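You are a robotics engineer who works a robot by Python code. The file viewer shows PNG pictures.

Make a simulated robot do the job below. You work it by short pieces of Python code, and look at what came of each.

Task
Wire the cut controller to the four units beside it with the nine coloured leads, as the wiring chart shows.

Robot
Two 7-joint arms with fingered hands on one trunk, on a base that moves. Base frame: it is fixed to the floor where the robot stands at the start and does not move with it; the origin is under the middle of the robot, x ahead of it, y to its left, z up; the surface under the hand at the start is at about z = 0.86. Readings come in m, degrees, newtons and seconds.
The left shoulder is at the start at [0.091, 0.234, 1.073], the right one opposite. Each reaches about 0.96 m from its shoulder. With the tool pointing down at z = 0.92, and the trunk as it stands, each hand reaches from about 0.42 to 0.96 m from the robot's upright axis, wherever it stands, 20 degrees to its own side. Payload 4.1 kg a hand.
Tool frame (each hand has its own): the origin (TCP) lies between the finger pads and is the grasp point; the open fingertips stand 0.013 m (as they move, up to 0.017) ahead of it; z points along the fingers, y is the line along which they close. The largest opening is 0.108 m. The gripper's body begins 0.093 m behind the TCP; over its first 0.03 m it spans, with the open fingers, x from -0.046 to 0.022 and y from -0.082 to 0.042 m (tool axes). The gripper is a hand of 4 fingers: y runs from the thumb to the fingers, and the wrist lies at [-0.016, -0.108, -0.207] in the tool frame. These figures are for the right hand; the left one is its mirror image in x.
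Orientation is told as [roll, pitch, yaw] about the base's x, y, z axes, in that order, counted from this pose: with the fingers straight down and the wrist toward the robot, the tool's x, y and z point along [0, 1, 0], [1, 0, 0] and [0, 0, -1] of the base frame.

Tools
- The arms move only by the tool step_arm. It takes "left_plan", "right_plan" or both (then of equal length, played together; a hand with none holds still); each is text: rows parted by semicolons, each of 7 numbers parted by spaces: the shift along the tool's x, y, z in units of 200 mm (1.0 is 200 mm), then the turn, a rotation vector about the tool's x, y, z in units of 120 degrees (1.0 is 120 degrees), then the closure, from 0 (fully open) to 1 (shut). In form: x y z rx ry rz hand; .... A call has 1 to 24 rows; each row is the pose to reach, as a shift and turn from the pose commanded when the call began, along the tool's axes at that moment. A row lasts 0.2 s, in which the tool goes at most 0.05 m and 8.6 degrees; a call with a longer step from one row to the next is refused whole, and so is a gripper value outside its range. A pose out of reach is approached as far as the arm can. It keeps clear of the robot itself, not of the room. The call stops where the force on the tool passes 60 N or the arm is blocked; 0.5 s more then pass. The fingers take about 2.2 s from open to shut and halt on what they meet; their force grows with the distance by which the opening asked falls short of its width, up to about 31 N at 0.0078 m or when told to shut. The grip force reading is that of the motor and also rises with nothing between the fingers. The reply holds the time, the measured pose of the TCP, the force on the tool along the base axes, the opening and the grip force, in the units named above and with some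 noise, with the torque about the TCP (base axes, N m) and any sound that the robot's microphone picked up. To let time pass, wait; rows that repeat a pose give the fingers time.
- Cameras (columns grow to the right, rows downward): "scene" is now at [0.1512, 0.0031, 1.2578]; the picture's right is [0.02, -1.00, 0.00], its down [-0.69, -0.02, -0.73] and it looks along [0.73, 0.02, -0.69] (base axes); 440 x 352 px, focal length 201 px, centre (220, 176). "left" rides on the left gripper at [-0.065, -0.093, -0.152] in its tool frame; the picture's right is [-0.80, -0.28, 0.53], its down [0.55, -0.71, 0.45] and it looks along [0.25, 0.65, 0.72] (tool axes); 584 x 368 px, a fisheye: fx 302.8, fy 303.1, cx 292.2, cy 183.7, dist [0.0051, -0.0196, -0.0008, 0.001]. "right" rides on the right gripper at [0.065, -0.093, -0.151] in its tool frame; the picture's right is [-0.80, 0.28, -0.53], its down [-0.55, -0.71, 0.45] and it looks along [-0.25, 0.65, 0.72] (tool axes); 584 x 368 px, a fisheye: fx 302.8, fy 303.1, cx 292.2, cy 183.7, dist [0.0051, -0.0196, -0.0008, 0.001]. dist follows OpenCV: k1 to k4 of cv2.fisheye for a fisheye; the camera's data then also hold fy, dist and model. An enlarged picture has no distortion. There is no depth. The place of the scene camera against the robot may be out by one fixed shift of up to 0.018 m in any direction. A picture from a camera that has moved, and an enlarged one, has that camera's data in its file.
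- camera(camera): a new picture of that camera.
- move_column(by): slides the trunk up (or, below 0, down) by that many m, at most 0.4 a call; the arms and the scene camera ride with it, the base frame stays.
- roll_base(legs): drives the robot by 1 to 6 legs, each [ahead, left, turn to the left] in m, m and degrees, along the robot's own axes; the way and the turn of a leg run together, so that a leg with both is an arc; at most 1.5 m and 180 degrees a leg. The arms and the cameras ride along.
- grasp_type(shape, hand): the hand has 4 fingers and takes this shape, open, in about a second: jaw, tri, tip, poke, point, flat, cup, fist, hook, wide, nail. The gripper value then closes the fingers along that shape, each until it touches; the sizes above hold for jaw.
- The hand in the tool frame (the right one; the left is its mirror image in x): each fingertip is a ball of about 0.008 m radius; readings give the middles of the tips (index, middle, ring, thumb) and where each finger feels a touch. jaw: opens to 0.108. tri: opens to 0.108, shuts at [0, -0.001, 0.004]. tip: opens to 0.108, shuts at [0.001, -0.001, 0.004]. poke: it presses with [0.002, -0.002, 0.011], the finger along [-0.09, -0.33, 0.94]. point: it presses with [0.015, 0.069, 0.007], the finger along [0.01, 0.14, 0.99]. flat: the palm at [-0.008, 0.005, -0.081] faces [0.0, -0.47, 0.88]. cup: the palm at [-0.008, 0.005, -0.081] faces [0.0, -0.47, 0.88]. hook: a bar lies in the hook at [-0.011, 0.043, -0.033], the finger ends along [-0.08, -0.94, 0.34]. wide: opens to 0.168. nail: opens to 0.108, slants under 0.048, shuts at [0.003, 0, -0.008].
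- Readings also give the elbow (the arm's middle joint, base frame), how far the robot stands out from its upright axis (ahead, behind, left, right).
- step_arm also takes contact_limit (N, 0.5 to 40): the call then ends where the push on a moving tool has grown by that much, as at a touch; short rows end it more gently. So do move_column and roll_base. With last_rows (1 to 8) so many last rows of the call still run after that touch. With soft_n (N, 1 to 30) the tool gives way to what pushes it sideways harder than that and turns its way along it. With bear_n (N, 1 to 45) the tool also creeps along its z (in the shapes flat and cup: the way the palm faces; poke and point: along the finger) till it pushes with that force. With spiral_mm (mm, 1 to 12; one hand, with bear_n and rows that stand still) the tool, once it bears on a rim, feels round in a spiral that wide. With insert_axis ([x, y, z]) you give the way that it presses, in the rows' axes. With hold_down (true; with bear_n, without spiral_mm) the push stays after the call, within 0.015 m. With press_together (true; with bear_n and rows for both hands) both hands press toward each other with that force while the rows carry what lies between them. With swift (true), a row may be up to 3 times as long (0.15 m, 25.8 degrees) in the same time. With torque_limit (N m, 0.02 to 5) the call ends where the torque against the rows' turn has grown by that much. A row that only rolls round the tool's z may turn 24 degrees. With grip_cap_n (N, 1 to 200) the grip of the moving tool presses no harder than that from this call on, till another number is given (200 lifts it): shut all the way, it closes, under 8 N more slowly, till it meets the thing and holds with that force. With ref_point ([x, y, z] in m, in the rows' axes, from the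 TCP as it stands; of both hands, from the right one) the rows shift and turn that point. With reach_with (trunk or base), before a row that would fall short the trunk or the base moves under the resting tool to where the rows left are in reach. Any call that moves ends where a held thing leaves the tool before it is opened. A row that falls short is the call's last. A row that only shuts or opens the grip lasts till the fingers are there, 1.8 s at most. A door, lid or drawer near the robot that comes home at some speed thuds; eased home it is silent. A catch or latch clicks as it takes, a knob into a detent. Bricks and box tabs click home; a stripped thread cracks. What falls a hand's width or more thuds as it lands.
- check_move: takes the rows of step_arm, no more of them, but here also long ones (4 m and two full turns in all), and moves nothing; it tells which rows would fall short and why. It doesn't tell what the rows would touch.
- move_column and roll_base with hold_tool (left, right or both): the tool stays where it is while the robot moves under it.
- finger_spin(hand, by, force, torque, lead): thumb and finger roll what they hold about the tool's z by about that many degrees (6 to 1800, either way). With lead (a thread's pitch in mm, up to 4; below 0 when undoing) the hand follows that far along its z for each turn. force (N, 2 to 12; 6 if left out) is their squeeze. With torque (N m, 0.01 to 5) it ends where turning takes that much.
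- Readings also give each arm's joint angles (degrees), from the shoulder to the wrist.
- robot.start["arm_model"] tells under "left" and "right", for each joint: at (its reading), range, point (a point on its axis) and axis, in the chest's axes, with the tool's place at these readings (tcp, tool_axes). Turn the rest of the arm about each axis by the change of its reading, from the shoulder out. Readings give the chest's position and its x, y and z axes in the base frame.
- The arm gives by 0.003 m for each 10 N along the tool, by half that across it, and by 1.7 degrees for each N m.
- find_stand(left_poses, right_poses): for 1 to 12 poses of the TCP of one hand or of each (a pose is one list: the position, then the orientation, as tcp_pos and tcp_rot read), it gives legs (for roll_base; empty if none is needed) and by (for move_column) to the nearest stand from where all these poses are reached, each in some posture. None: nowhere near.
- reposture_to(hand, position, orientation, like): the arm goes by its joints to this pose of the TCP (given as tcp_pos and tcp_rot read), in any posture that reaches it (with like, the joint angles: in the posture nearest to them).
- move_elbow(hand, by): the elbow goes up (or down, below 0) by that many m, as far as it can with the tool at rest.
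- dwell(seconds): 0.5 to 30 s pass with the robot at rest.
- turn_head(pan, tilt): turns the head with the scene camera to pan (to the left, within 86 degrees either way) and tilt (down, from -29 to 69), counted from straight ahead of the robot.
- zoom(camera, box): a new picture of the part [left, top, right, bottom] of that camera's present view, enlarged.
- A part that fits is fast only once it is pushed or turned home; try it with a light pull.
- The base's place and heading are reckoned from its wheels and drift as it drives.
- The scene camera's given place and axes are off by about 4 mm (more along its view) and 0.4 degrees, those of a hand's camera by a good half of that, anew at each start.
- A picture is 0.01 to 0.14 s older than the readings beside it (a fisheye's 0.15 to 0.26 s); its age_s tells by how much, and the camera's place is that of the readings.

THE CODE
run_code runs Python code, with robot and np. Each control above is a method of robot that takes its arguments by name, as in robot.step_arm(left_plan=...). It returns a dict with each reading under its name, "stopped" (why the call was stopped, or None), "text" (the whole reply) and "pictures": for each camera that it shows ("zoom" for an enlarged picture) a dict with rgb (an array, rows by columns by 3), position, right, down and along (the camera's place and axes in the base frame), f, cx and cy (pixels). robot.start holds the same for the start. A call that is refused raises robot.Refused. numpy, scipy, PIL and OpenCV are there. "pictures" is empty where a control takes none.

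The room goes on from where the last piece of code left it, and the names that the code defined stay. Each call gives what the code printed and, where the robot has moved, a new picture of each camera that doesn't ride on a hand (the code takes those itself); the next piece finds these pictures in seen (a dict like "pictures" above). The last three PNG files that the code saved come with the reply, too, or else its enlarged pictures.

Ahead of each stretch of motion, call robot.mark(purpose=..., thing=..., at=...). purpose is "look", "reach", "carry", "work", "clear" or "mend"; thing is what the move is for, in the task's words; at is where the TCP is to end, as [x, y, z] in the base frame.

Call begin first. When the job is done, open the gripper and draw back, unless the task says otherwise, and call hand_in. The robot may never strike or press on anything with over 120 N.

Request:
begin()

```text
The code runs in /workdir/runs/start0.
time_s: 0.0
left_tcp_pos: [0.4584, 0.1678, 0.9795]
left_tcp_rot: [0.0, 0.1, 0.0]
left_ft_force: [0.3, -0.4, 0.4]
left_wrist_torque: [0.02, 0.0, 0.0]
left_finger_gap: 0.1074
left_gripper_force: 0.1
left_shape: jaw
left_fingertips: [[-0.0083, 0.0613, 0.0047], [0.0104, 0.0612, 0.0039], [0.0283, 0.0617, 0.0002], [0.0068, -0.0609, 0.0023]]
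left_joint angles: [78.6, 67.1, -42.9, 133.3, -104.0, 100.5, -101.3]
left_elbow: [0.3576, 0.5065, 1.1267]
right_tcp_pos: [0.5986, -0.3299, 1.3099]
right_tcp_rot: [0.0, 0.2, 0.0]
right_ft_force: [0.0, -0.3, -0.2]
right_wrist_torque: [0.02, 0.0, 0.04]
right_finger_gap: 0.1076
right_gripper_force: 0.0
right_shape: jaw
right_fingertips: [[0.0092, 0.0612, 0.0042], [-0.0101, 0.0613, 0.0039], [-0.0277, 0.0624, 0.0002], [-0.0069, -0.0615, 0.0028]]
right_joint angles: [154.5, 10.7, 121.0, 89.6, 65.9, 78.2, 119.7]
right_elbow: [0.2585, -0.1114, 1.4133]
trunk travel left (down, up): [-0.563, 0.377]
robot x, y, heading: [0.0021, -0.0002, 0.2]
stands out: [0.681, 0.289, 0.586, 0.428]
chest position: [0.0037, 0.001, 1.0557]
chest axes: [[1.0, 0.0, -0.0036], [0.0, 1.0, -0.0008], [0.0036, 0.0008, 1.0]]
head pan, tilt: [1.3, 43.3]
at 0 s; pictures: scene
```

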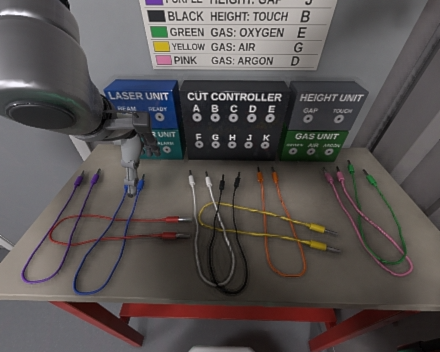

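```python
from PIL import Image
import cv2, json
print(robot.start.keys())
print(robot.start['arm_model'])
p=robot.start['pictures']['scene']
print({k:v for k,v in p.items() if k!='rgb'})
def save(p,name,s=1):
    im=Image.fromarray(np.asarray(p['rgb']).astype(np.uint8))
    if s!=1: im=im.resize((int(im.width*s),int(im.height*s)),Image.LANCZOS)
    im.save(name)
z=robot.zoom(camera='scene',box=[90,60,380,190])
print(z['pictures']['zoom']['rgb'].shape,{k:v for k,v in z['pictures']['zoom'].items() if k!='rgb'})
save(z['pictures']['zoom'],'z1.png',2)
z=robot.zoom(camera='scene',box=[130,0,330,80])
save(z['pictures']['zoom'],'z2.png',2)
save(robot.camera(camera='scene')['pictures']['scene'],'z3.png',3)
```

```text
dict_keys(['stopped', 'text', 'time_s', 'left_tcp_pos', 'left_tcp_rot', 'left_ft_force', 'left_wrist_torque', 'left_finger_gap', 'left_gripper_force', 'left_shape', 'left_fingertips', 'left_joint angles', 'left_elbow', 'right_tcp_pos', 'right_tcp_rot', 'right_ft_force', 'right_wrist_torque', 'right_finger_gap', 'right_gripper_force', 'right_shape', 'right_fingertips', 'right_joint angles', 'right_elbow', 'trunk travel left (down, up)', 'robot x, y, heading', 'stands out', 'chest position', 'chest axes', 'head pan, tilt', 'pictures', 'arm_model'])
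{'left': {'at': [78.64, 67.1, -42.92, 133.34, -103.97, 100.5, -101.26], 'range': [[-66.0, 170.0], [-23.0, 147.0], [-147.0, 147.0], [2.0, 144.0], [-164.0, 164.0], [-115.0, 115.0], [-172.0, 172.0]], 'point': [[0.0662, 0.1649, 0.0007], [0.0875, 0.2333, 0.0175], [0.16, 0.3215, 0.0299], [0.3497, 0.5085, 0.0732], [0.3827, 0.4112, 0.1132], [0.3414, 0.182, 0.1329], [0.3747, 0.182, 0.0892]], 'axis': [[0.0011, -0.9551, -0.2962], [0.1936, -0.2904, 0.9371], [-0.631, -0.7682, -0.1077], [0.4183, -0.22, -0.8813], [-0.042, 0.9645, -0.2607], [0.7796, 0.1948, 0.5952], [-0.6067, -0.0006, 0.7949]], 'slides': [False, False, False, False, False, False, False], 'tcp': [0.4509, 0.1659, -0.0734], 'tool_axes': [[-0.0001, 1.0, 0.0007], [1.0, 0.0001, 0.0062], [0.0062, 0.0007, -1.0]]}, 'right': {'at': [154.53, 10.69, 121.04, 89.58, 65.89, 78.17, 119.69], 'range': [[-66.0, 170.0], [-23.0, 147.0], [-147.0, 147.0], [2.0, 144.0], [-164.0, 164.0], [-115.0, 115.0], [-172.0, 172.0]], 'point': [[0.0662, -0.1665, 0.0004], [0.0754, -0.2279, 0.0399], [0.1242, -0.1851, 0.1347], [0.2538, -0.1121, 0.3599], [0.321, -0.19, 0.3997], [0.4804, -0.3486, 0.4634], [0.5138, -0.3486, 0.4197]], 'axis': [[-0.0011, -0.9556, 0.2948], [0.9043, -0.1268, -0.4076], [0.4243, 0.3726, 0.8253], [0.7505, 0.3654, -0.5507], [0.5099, -0.8503, 0.1306], [0.6904, 0.495, 0.5275], [0.6068, 0.0007, -0.7949]], 'slides': [False, False, False, False, False, False, False], 'tcp': [0.5899, -0.3322, 0.2571], 'tool_axes': [[-0.0001, 1.0, 0.0007], [1.0, 0.0001, 0.0062], [0.0062, 0.0007, -1.0]]}}
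{'position': array([0.1512, 0.0031, 1.2578]), 'right': array([ 2.230e-02, -9.998e-01,  7.000e-04]), 'down': array([-0.688 , -0.0159, -0.7256]), 'along': array([ 0.7254,  0.0157, -0.6882]), 'f': 200.6, 'cx': 220.0, 'cy': 176.0, 'age_s': 0.027}
(352, 440, 3) {'position': array([0.1512, 0.0031, 1.2578]), 'right': array([ 2.230e-02, -9.998e-01,  7.000e-04]), 'down': array([-0.688 , -0.0159, -0.7256]), 'along': array([ 0.7254,  0.0157, -0.6882]), 'f': 304.4, 'cx': 197.2, 'cy': 253.4, 'age_s': 0.027}
at 0 s; pictures: z1.png, z2.png, z3.png
```

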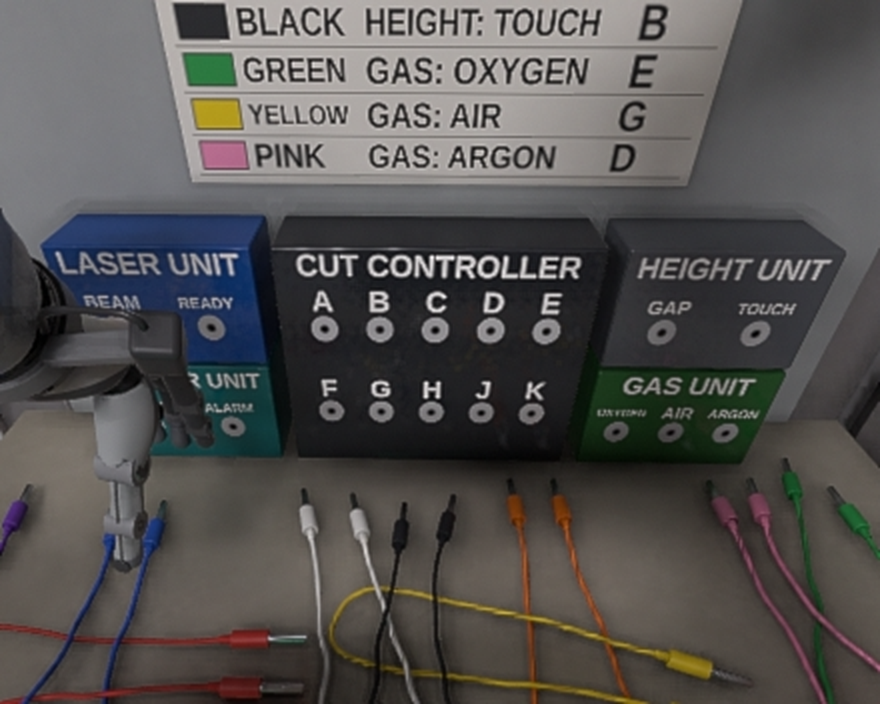

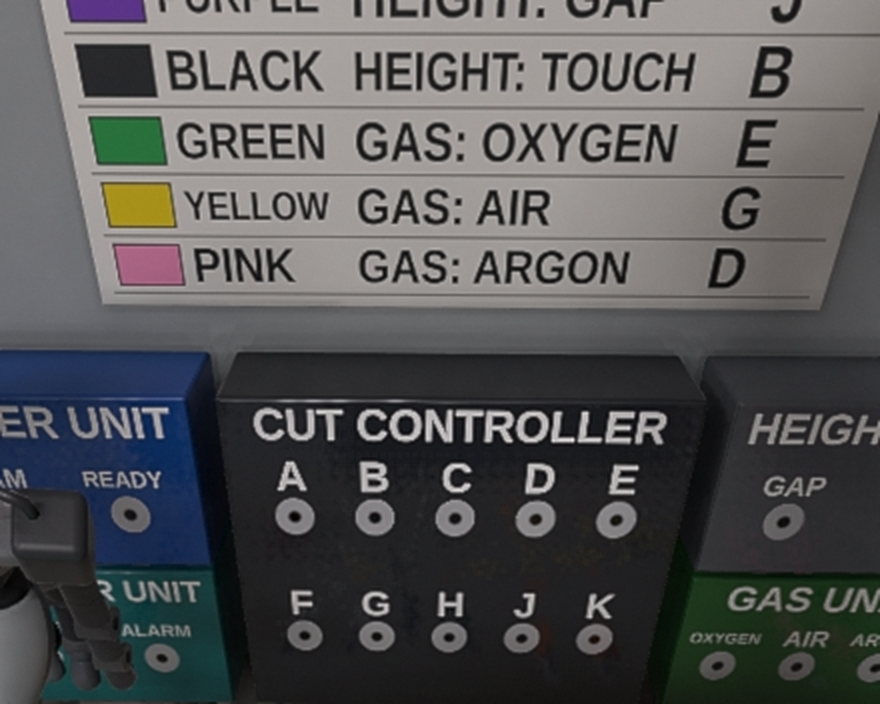

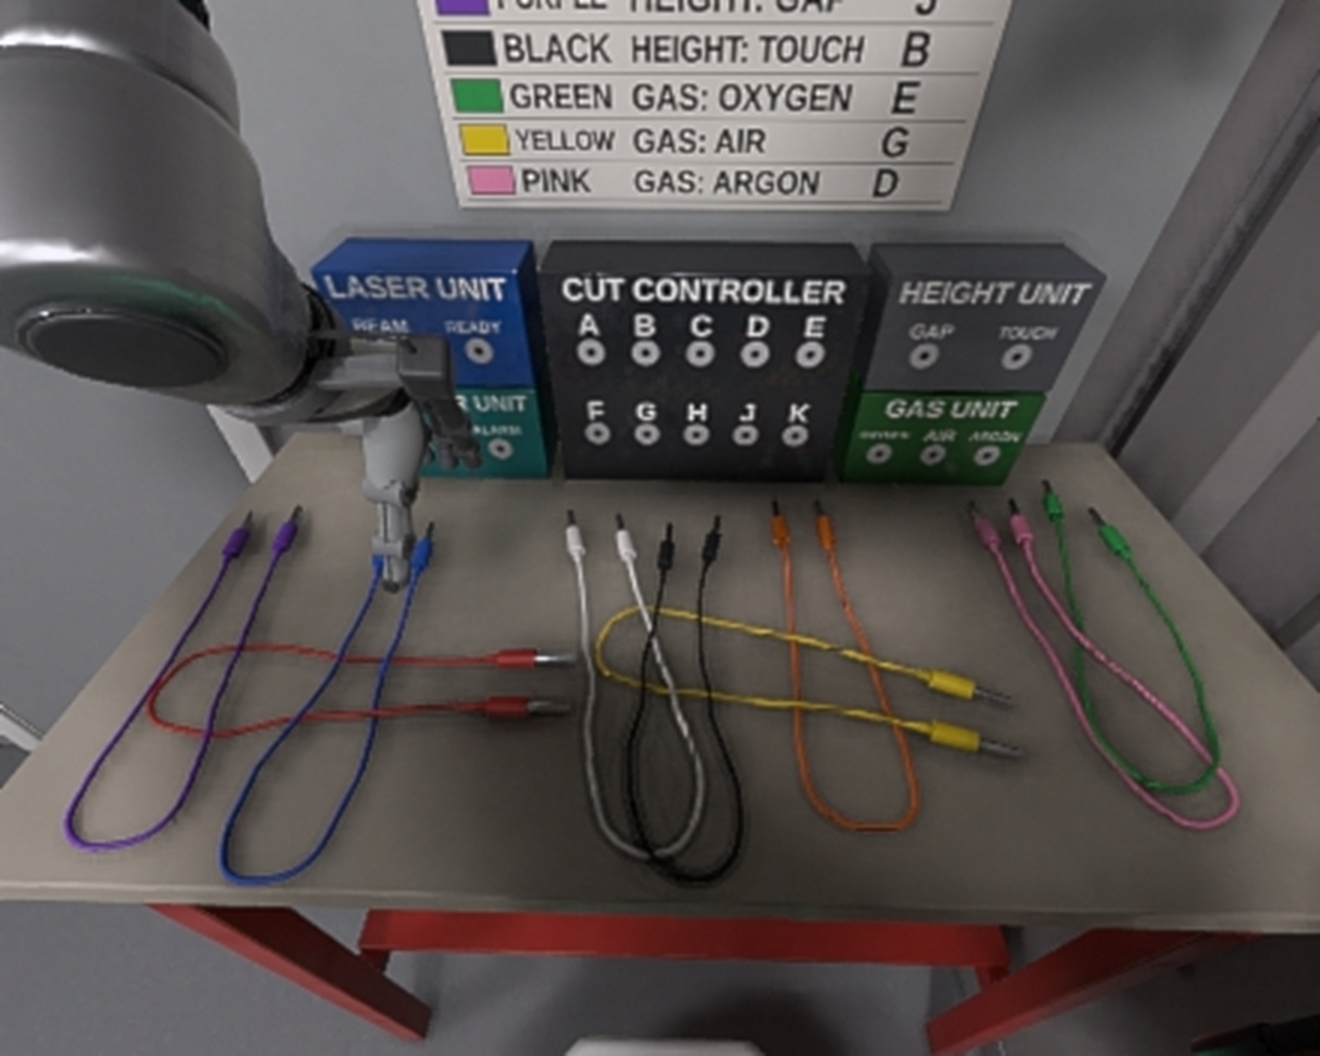

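```python
L0=robot.camera(camera='left')['pictures']['left']; R0=robot.camera(camera='right')['pictures']['right']
print({k:v for k,v in L0.items() if k!='rgb'})
print({k:v for k,v in R0.items() if k!='rgb'})
save(L0,'l.png',2); save(R0,'r.png',2)
```

```text
{'position': array([0.3655, 0.1028, 1.13  ]), 'right': array([-0.2856, -0.7982, -0.5302]), 'down': array([-0.7059,  0.5495, -0.4471]), 'along': array([ 0.6483,  0.2466, -0.7204]), 'f': 302.8, 'cx': 292.2, 'cy': 183.7, 'fy': 303.1, 'dist': array([ 0.0051, -0.0196, -0.0008,  0.001 ]), 'model': 'fisheye', 'age_s': 0.211}
{'position': array([ 0.5062, -0.2662,  1.4591]), 'right': array([ 0.2845, -0.7969,  0.5328]), 'down': array([-0.7066, -0.55  , -0.4453]), 'along': array([ 0.6479, -0.2498, -0.7195]), 'f': 302.8, 'cx': 292.2, 'cy': 183.7, 'fy': 303.1, 'dist': array([ 0.0051, -0.0196, -0.0008,  0.001 ]), 'model': 'fisheye', 'age_s': 0.201}
at 0 s; pictures: l.png, r.png
```

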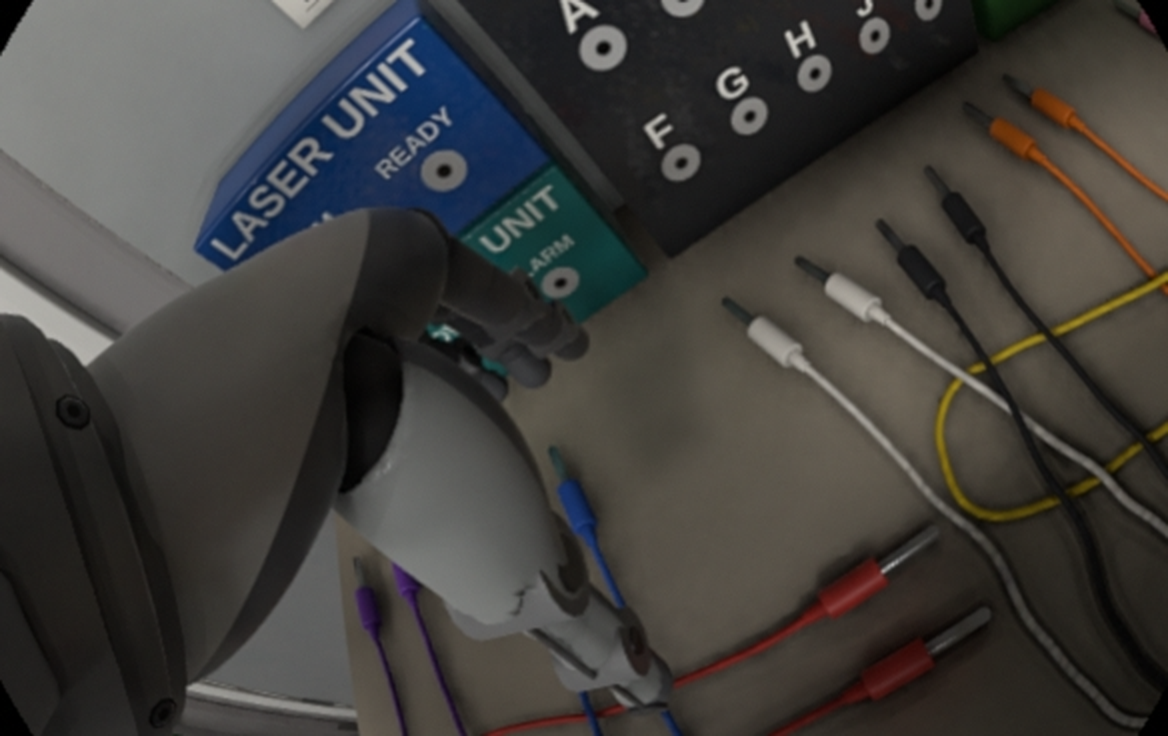

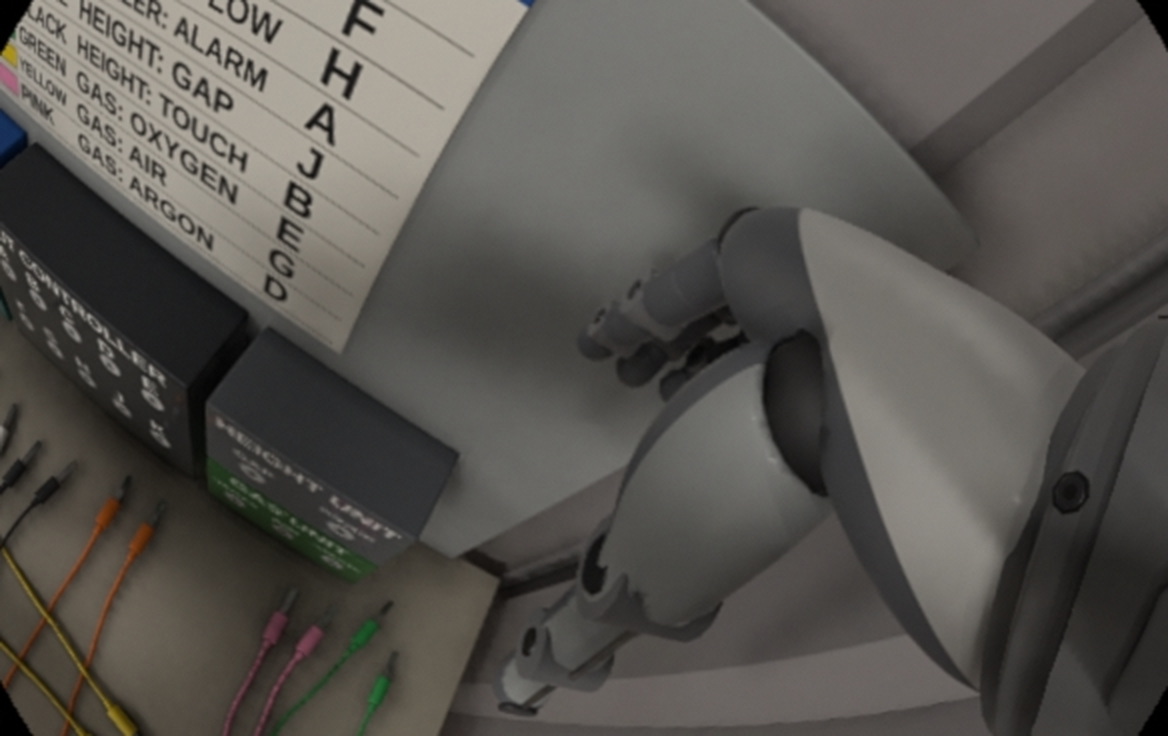

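```python
S0=robot.camera(camera='scene')['pictures']['scene']
# collect zoomed tiles at this head pose first
tiles0={}
def ztiles(cam,boxes):
    return [robot.zoom(camera=cam,box=b)['pictures']['zoom'] for b in boxes]
boxes=[[x,y,x+110,y+88] for y in (70,140,210) for x in (0,82,165,247,330)]
tiles0=ztiles('scene',boxes)
robot.mark(purpose='look',thing='wiring chart',at=[0.4584,0.1678,0.9795])
r=robot.turn_head(pan=0,tilt=12)
print(r['text'])
S1=robot.camera(camera='scene')['pictures']['scene']
print({k:v for k,v in S1.items() if k!='rgb'})
z=robot.zoom(camera='scene',box=[120,20,330,190])
save(z['pictures']['zoom'],'z1.png',2)
```

```text
time_s: 1.4
left_tcp_pos: [0.4585, 0.1676, 0.9796]
left_tcp_rot: [-0.1, 0.1, 0.0]
left_ft_force: [0.7, 0.2, 0.0]
left_wrist_torque: [0.03, 0.01, 0.0]
left_finger_gap: 0.1074
left_gripper_force: 0.0
left_shape: jaw
left_fingertips: [[-0.0083, 0.0613, 0.0047], [0.0104, 0.0612, 0.0039], [0.0283, 0.0617, 0.0002], [0.0068, -0.0609, 0.0023]]
left_joint angles: [78.6, 67.1, -42.9, 133.3, -103.9, 100.5, -101.3]
left_elbow: [0.3576, 0.5065, 1.1267]
right_tcp_pos: [0.5985, -0.3301, 1.3097]
right_tcp_rot: [-0.1, 0.2, 0.0]
right_ft_force: [-1.0, 0.3, -0.1]
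right_wrist_torque: [-0.03, 0.02, -0.05]
right_finger_gap: 0.1076
right_gripper_force: 0.1
right_shape: jaw
right_fingertips: [[0.0092, 0.0612, 0.0042], [-0.0101, 0.0613, 0.0039], [-0.0277, 0.0624, 0.0002], [-0.0069, -0.0615, 0.0028]]
right_joint angles: [154.5, 10.7, 121.0, 89.6, 65.8, 78.2, 119.7]
right_elbow: [0.2585, -0.1114, 1.4133]
trunk travel left (down, up): [-0.563, 0.377]
robot x, y, heading: [0.0021, -0.0002, 0.2]
stands out: [0.681, 0.289, 0.586, 0.428]
chest position: [0.0037, 0.001, 1.0557]
chest axes: [[1.0, 0.0, -0.0036], [0.0, 1.0, -0.0008], [0.0036, 0.0008, 1.0]]
head pan, tilt: [0.1, 12.0]
{'position': array([1.6680e-01, 1.2000e-03, 1.3161e+00]), 'right': array([ 1.5e-03, -1.0e+00,  8.0e-04]), 'down': array([-0.2115, -0.0011, -0.9774]), 'along': array([ 0.9774,  0.0014, -0.2115]), 'f': 200.6, 'cx': 220.0, 'cy': 176.0, 'age_s': 0.026}
at 1 s; pictures: scene, z1.png
```

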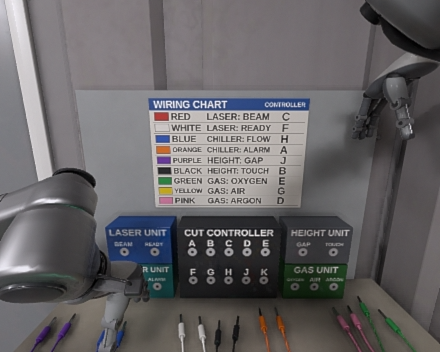

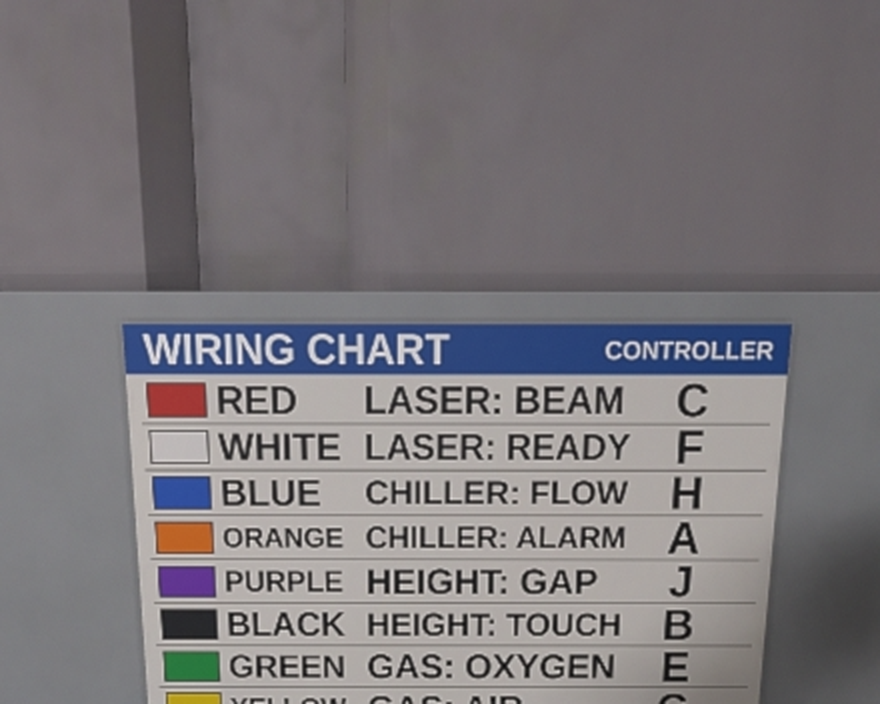

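```python
boxes1=[[100,215,190,300],[175,215,285,303],[275,215,365,300],[140,90,320,215]]
tiles1=ztiles('scene',boxes1)
for i in range(3): save(tiles1[i],f'z{i}.png',2)
for t in tiles1: print({k:v for k,v in t.items() if k!='rgb'})
```

```text
{'position': array([1.6680e-01, 1.2000e-03, 1.3161e+00]), 'right': array([ 1.5e-03, -1.0e+00,  8.0e-04]), 'down': array([-0.2115, -0.0011, -0.9774]), 'along': array([ 0.9774,  0.0014, -0.2115]), 'f': 830.9, 'cx': 530.6, 'cy': -161.5, 'age_s': 0.026}
{'position': array([1.6680e-01, 1.2000e-03, 1.3161e+00]), 'right': array([ 1.5e-03, -1.0e+00,  8.0e-04]), 'down': array([-0.2115, -0.0011, -0.9774]), 'along': array([ 0.9774,  0.0014, -0.2115]), 'f': 802.5, 'cx': 180.0, 'cy': -156.0, 'age_s': 0.026}
{'position': array([1.6680e-01, 1.2000e-03, 1.3161e+00]), 'right': array([ 1.5e-03, -1.0e+00,  8.0e-04]), 'down': array([-0.2115, -0.0011, -0.9774]), 'along': array([ 0.9774,  0.0014, -0.2115]), 'f': 830.9, 'cx': -194.1, 'cy': -161.5, 'age_s': 0.026}
{'position': array([1.6680e-01, 1.2000e-03, 1.3161e+00]), 'right': array([ 1.5e-03, -1.0e+00,  8.0e-04]), 'down': array([-0.2115, -0.0011, -0.9774]), 'along': array([ 0.9774,  0.0014, -0.2115]), 'f': 490.4, 'cx': 195.6, 'cy': 233.4, 'age_s': 0.026}
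at 1 s; pictures: z0.png, z1.png, z2.png
```

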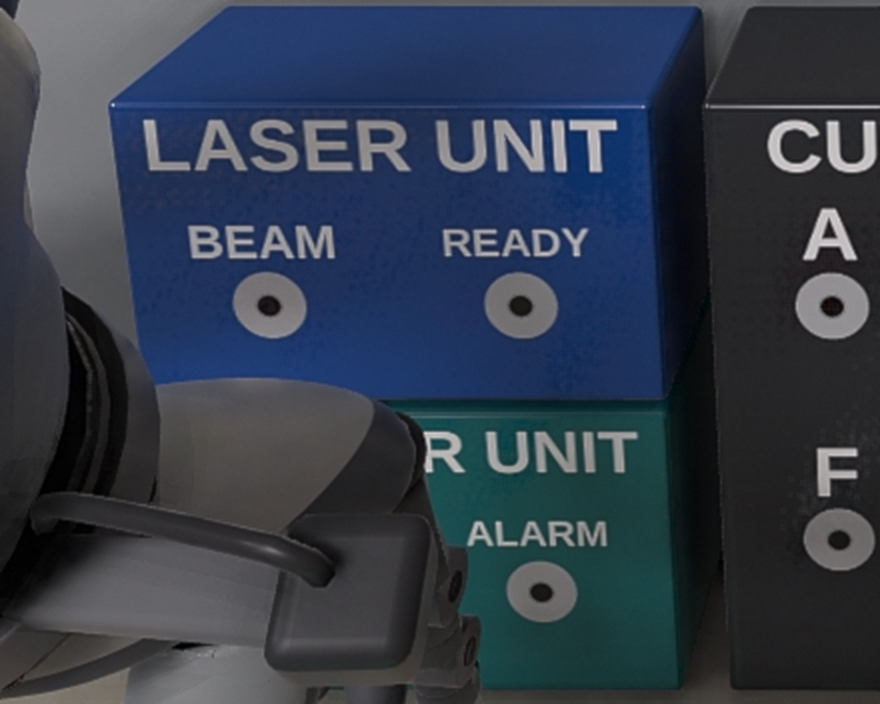

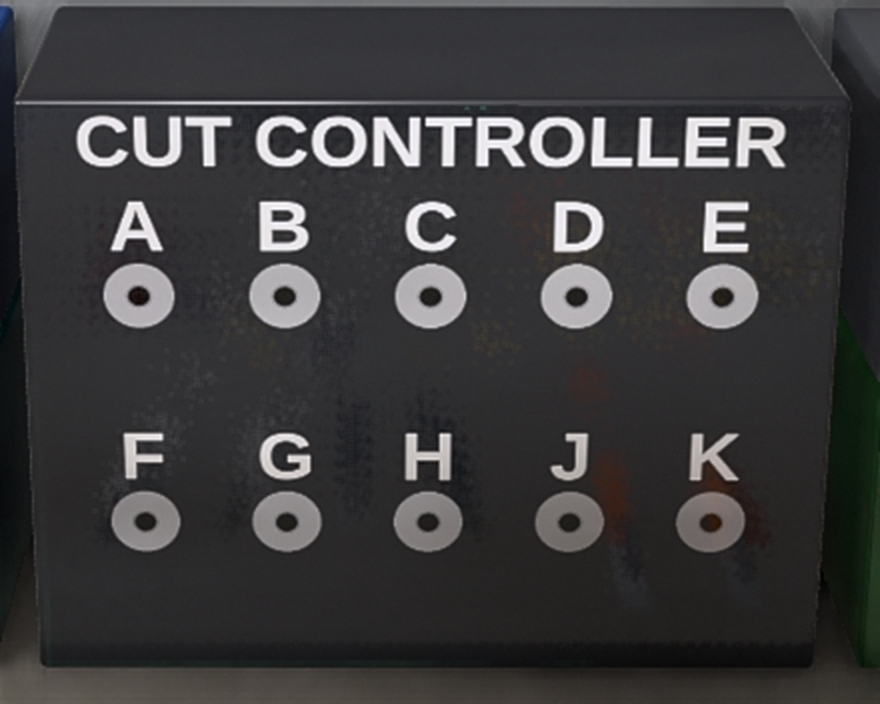

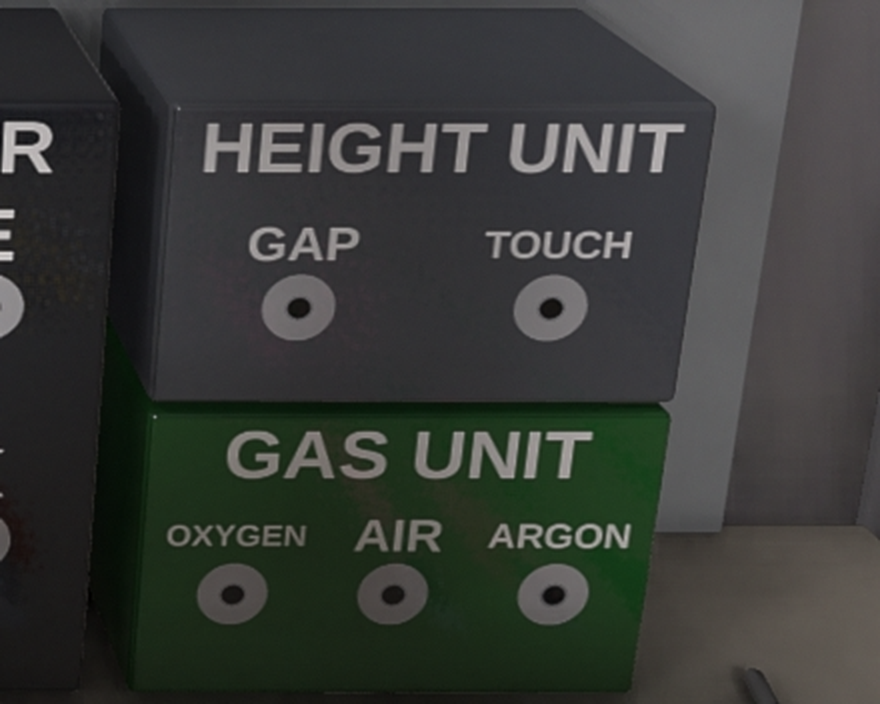

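```python
from scipy.spatial.transform import Rotation as Rot
from scipy.optimize import least_squares
def ray(p,u,v):
    x=(u-p['cx'])/p['f']; y=(v-p['cy'])/p.get('fy',p['f'])
    if p.get('model')=='fisheye':
        td=np.hypot(x,y); k=p['dist']; t=td
        for _ in range(20): t=td/(1+k[0]*t**2+k[1]*t**4+k[2]*t**6+k[3]*t**8)
        d=np.array([np.sin(t)*x/max(td,1e-9),np.sin(t)*y/max(td,1e-9),np.cos(t)])
    else: d=np.array([x,y,1.])
    w=d[0]*np.array(p['right'])+d[1]*np.array(p['down'])+d[2]*np.array(p['along'])
    return np.array(p['position']),w/np.linalg.norm(w)
def proj(p,X):
    d=np.array(X)-p['position']; c=np.array([d@p['right'],d@p['down'],d@p['along']])
    if p.get('model')=='fisheye':
        r=np.hypot(c[0],c[1]); t=np.arctan2(r,c[2]); k=p['dist']
        td=t*(1+k[0]*t**2+k[1]*t**4+k[2]*t**6+k[3]*t**8)
        return np.array([p['cx']+p['f']*td*c[0]/r,p['cy']+p['fy']*td*c[1]/r])
    return np.array([p['cx']+p['f']*c[0]/c[2],p['cy']+p.get('fy',p['f'])*c[1]/c[2]])
def onplane(p,u,v,ax,val):
    o,d=ray(p,u,v); return o+d*(val-o[ax])/d[ax]
def tri(rays):
    A=np.zeros((3,3));b=np.zeros(3)
    for o,d in rays:
        M=np.eye(3)-np.outer(d,d);A+=M;b+=M@o
    X=np.linalg.solve(A,b)
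    return X,[round(1000*np.linalg.norm(np.cross(X-o,d)),1) for o,d in rays]
np.set_printoptions(precision=4,suppress=True,linewidth=150)
s1={'BEAM':(0,269,305),'READY':(0,521,305),'ALARM':(0,541.5,592),'A':(1,139,296),'B':(1,284.5,296),'C':(1,430,296),'D':(1,576,296),'E':(1,722,296.5),
'F':(1,145.5,521),'G':(1,286.5,521.5),'H':(1,428,522),'J':(1,569,522),'K':(1,710.5,522),'GAP':(2,298.5,307.5),'TOUCH':(2,550.5,307.5),'OXYGEN':(2,232,594),'AIR':(2,392.5,594.5),'ARGON':(2,552.5,594.5)}
l0={'A':(603,47),'F':(680,162),'G':(748,116),'H':(814,73),'J':(874,35),'READY':(444,171),'ALARM':(560,282)}
for k,(u,v) in l0.items():
    i,a,b=s1[k]
    print(k,tri([ray(tiles1[i],a/2,b/2),ray(L0,u/2,v/2)]))
r0={'GAP':(252,472),'TOUCH':(340,527),'OXYGEN':(234,501),'AIR':(284,532),'ARGON':(333,560)}
for k,(u,v) in r0.items():
    i,a,b=s1[k]
    print(k,tri([ray(tiles1[i],a/2,b/2),ray(R0,u/2,v/2)]))
# plugs: tips in S0 (3x) and L0 (2x)
for k,a,b in [('w1',(571,512),(725,301)),('w2',(619,515),(798,261)),('k1',(669,524),(880,222)),('k2',(716,517),(928,168)),('r1',(574,660),(937,533)),('r2',(569,707),(989,612)),('o1',(775,502),(965,104))]:
    print(k,tri([ray(S0,a[0]/3,a[1]/3),ray(L0,b[0]/2,b[1]/2)]))
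save(tiles0[6],'z0.png',2);save(tiles0[7],'z1.png',2);save(tiles0[8],'z2.png',2)
```

```text
A (array([0.6514, 0.0757, 1.001 ]), [np.float64(0.8), np.float64(0.8)])
F (array([0.6502, 0.076 , 0.9142]), [np.float64(1.0), np.float64(1.0)])
G (array([0.6493, 0.027 , 0.9147]), [np.float64(1.1), np.float64(1.1)])
H (array([ 0.647 , -0.022 ,  0.9164]), [np.float64(1.2), np.float64(1.2)])
J (array([ 0.646 , -0.0705,  0.9172]), [np.float64(1.3), np.float64(1.3)])
READY (array([0.6641, 0.1819, 0.9939]), [np.float64(0.1), np.float64(0.1)])
ALARM (array([0.6597, 0.1807, 0.8852]), [np.float64(1.0), np.float64(1.0)])
GAP (array([ 0.637 , -0.2135,  1.012 ]), [np.float64(1.2), np.float64(1.2)])
TOUCH (array([ 0.6378, -0.292 ,  1.012 ]), [np.float64(2.2), np.float64(2.2)])
OXYGEN (array([ 0.6352, -0.2008,  0.9083]), [np.float64(0.5), np.float64(0.5)])
AIR (array([ 0.6372, -0.2541,  0.9066]), [np.float64(0.7), np.float64(0.7)])
ARGON (array([ 0.6385, -0.3061,  0.9062]), [np.float64(1.9), np.float64(1.9)])
w1 (array([0.5889, 0.1007, 0.8614]), [np.float64(0.9), np.float64(0.9)])
w2 (array([0.5816, 0.0532, 0.864 ]), [np.float64(1.7), np.float64(1.7)])
k1 (array([0.5675, 0.0039, 0.8675]), [np.float64(0.7), np.float64(0.7)])
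k2 (array([ 0.5766, -0.0412,  0.8697]), [np.float64(0.1), np.float64(0.1)])
r1 (array([0.4157, 0.0758, 0.8646]), [np.float64(0.9), np.float64(0.9)])
r2 (array([0.3735, 0.0737, 0.8684]), [np.float64(0.9), np.float64(0.9)])
o1 (array([ 0.6059, -0.1014,  0.8642]), [np.float64(0.3), np.float64(0.3)])
at 1 s; pictures: z0.png, z1.png, z2.png
```

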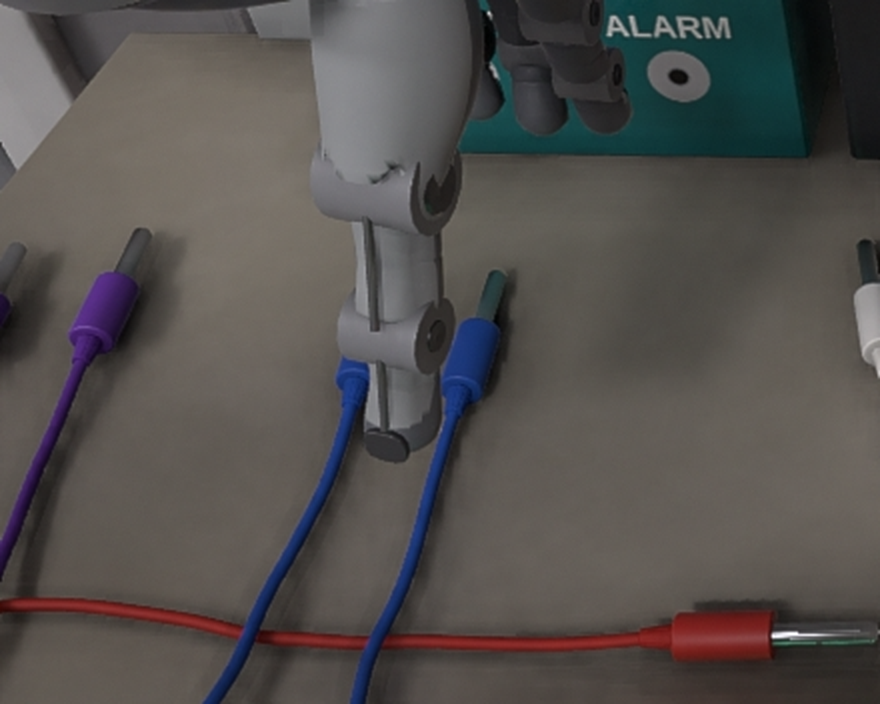

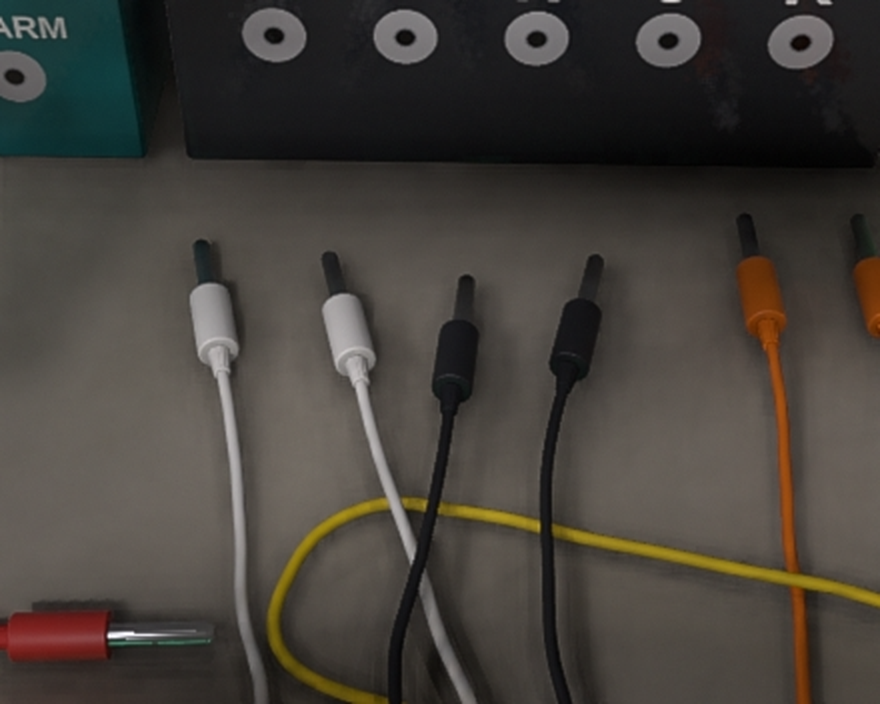

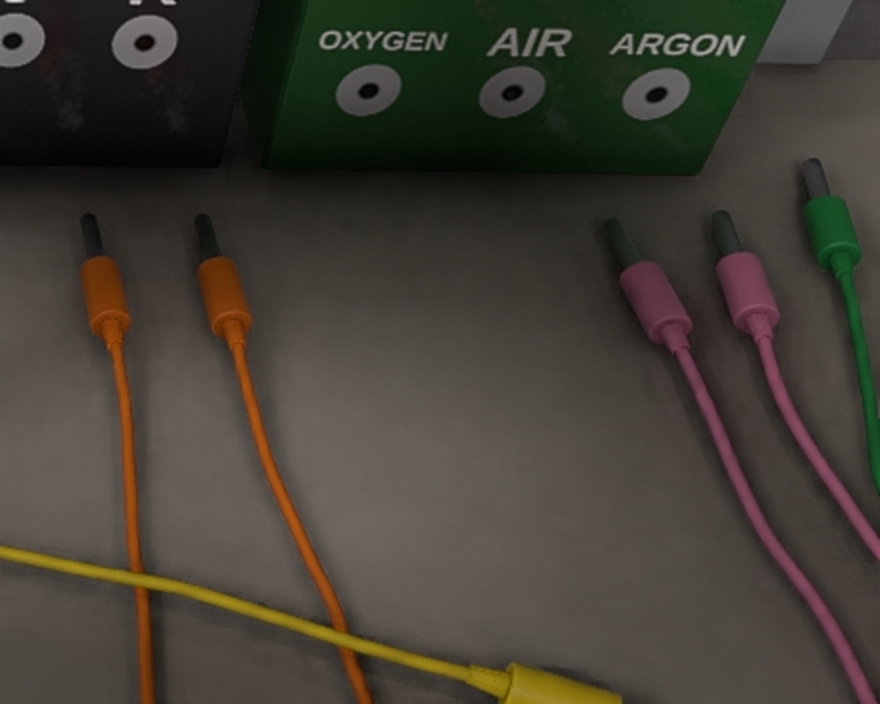

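```python
def mosaic(ts,cols,name,s=1):
    ims=[np.asarray(t['rgb'] if isinstance(t,dict) else t).astype(np.uint8) for t in ts]
    while len(ims)%cols: ims.append(np.zeros_like(ims[0]))
    M=np.vstack([np.hstack(ims[i:i+cols]) for i in range(0,len(ims),cols)])
    im=Image.fromarray(M)
    if s!=1: im=im.resize((int(im.width*s),int(im.height*s)),Image.LANCZOS)
    im.save(name)
mosaic([tiles0[i] for i in (5,6,10,11)],2,'z0.png',1.6)
mosaic([tiles0[i] for i in (7,8,12,13)],2,'z1.png',1.6)
mosaic([tiles0[i] for i in (8,9,13,14)],2,'z2.png',1.6)
```

```text
at 1 s; pictures: z0.png, z1.png, z2.png
```

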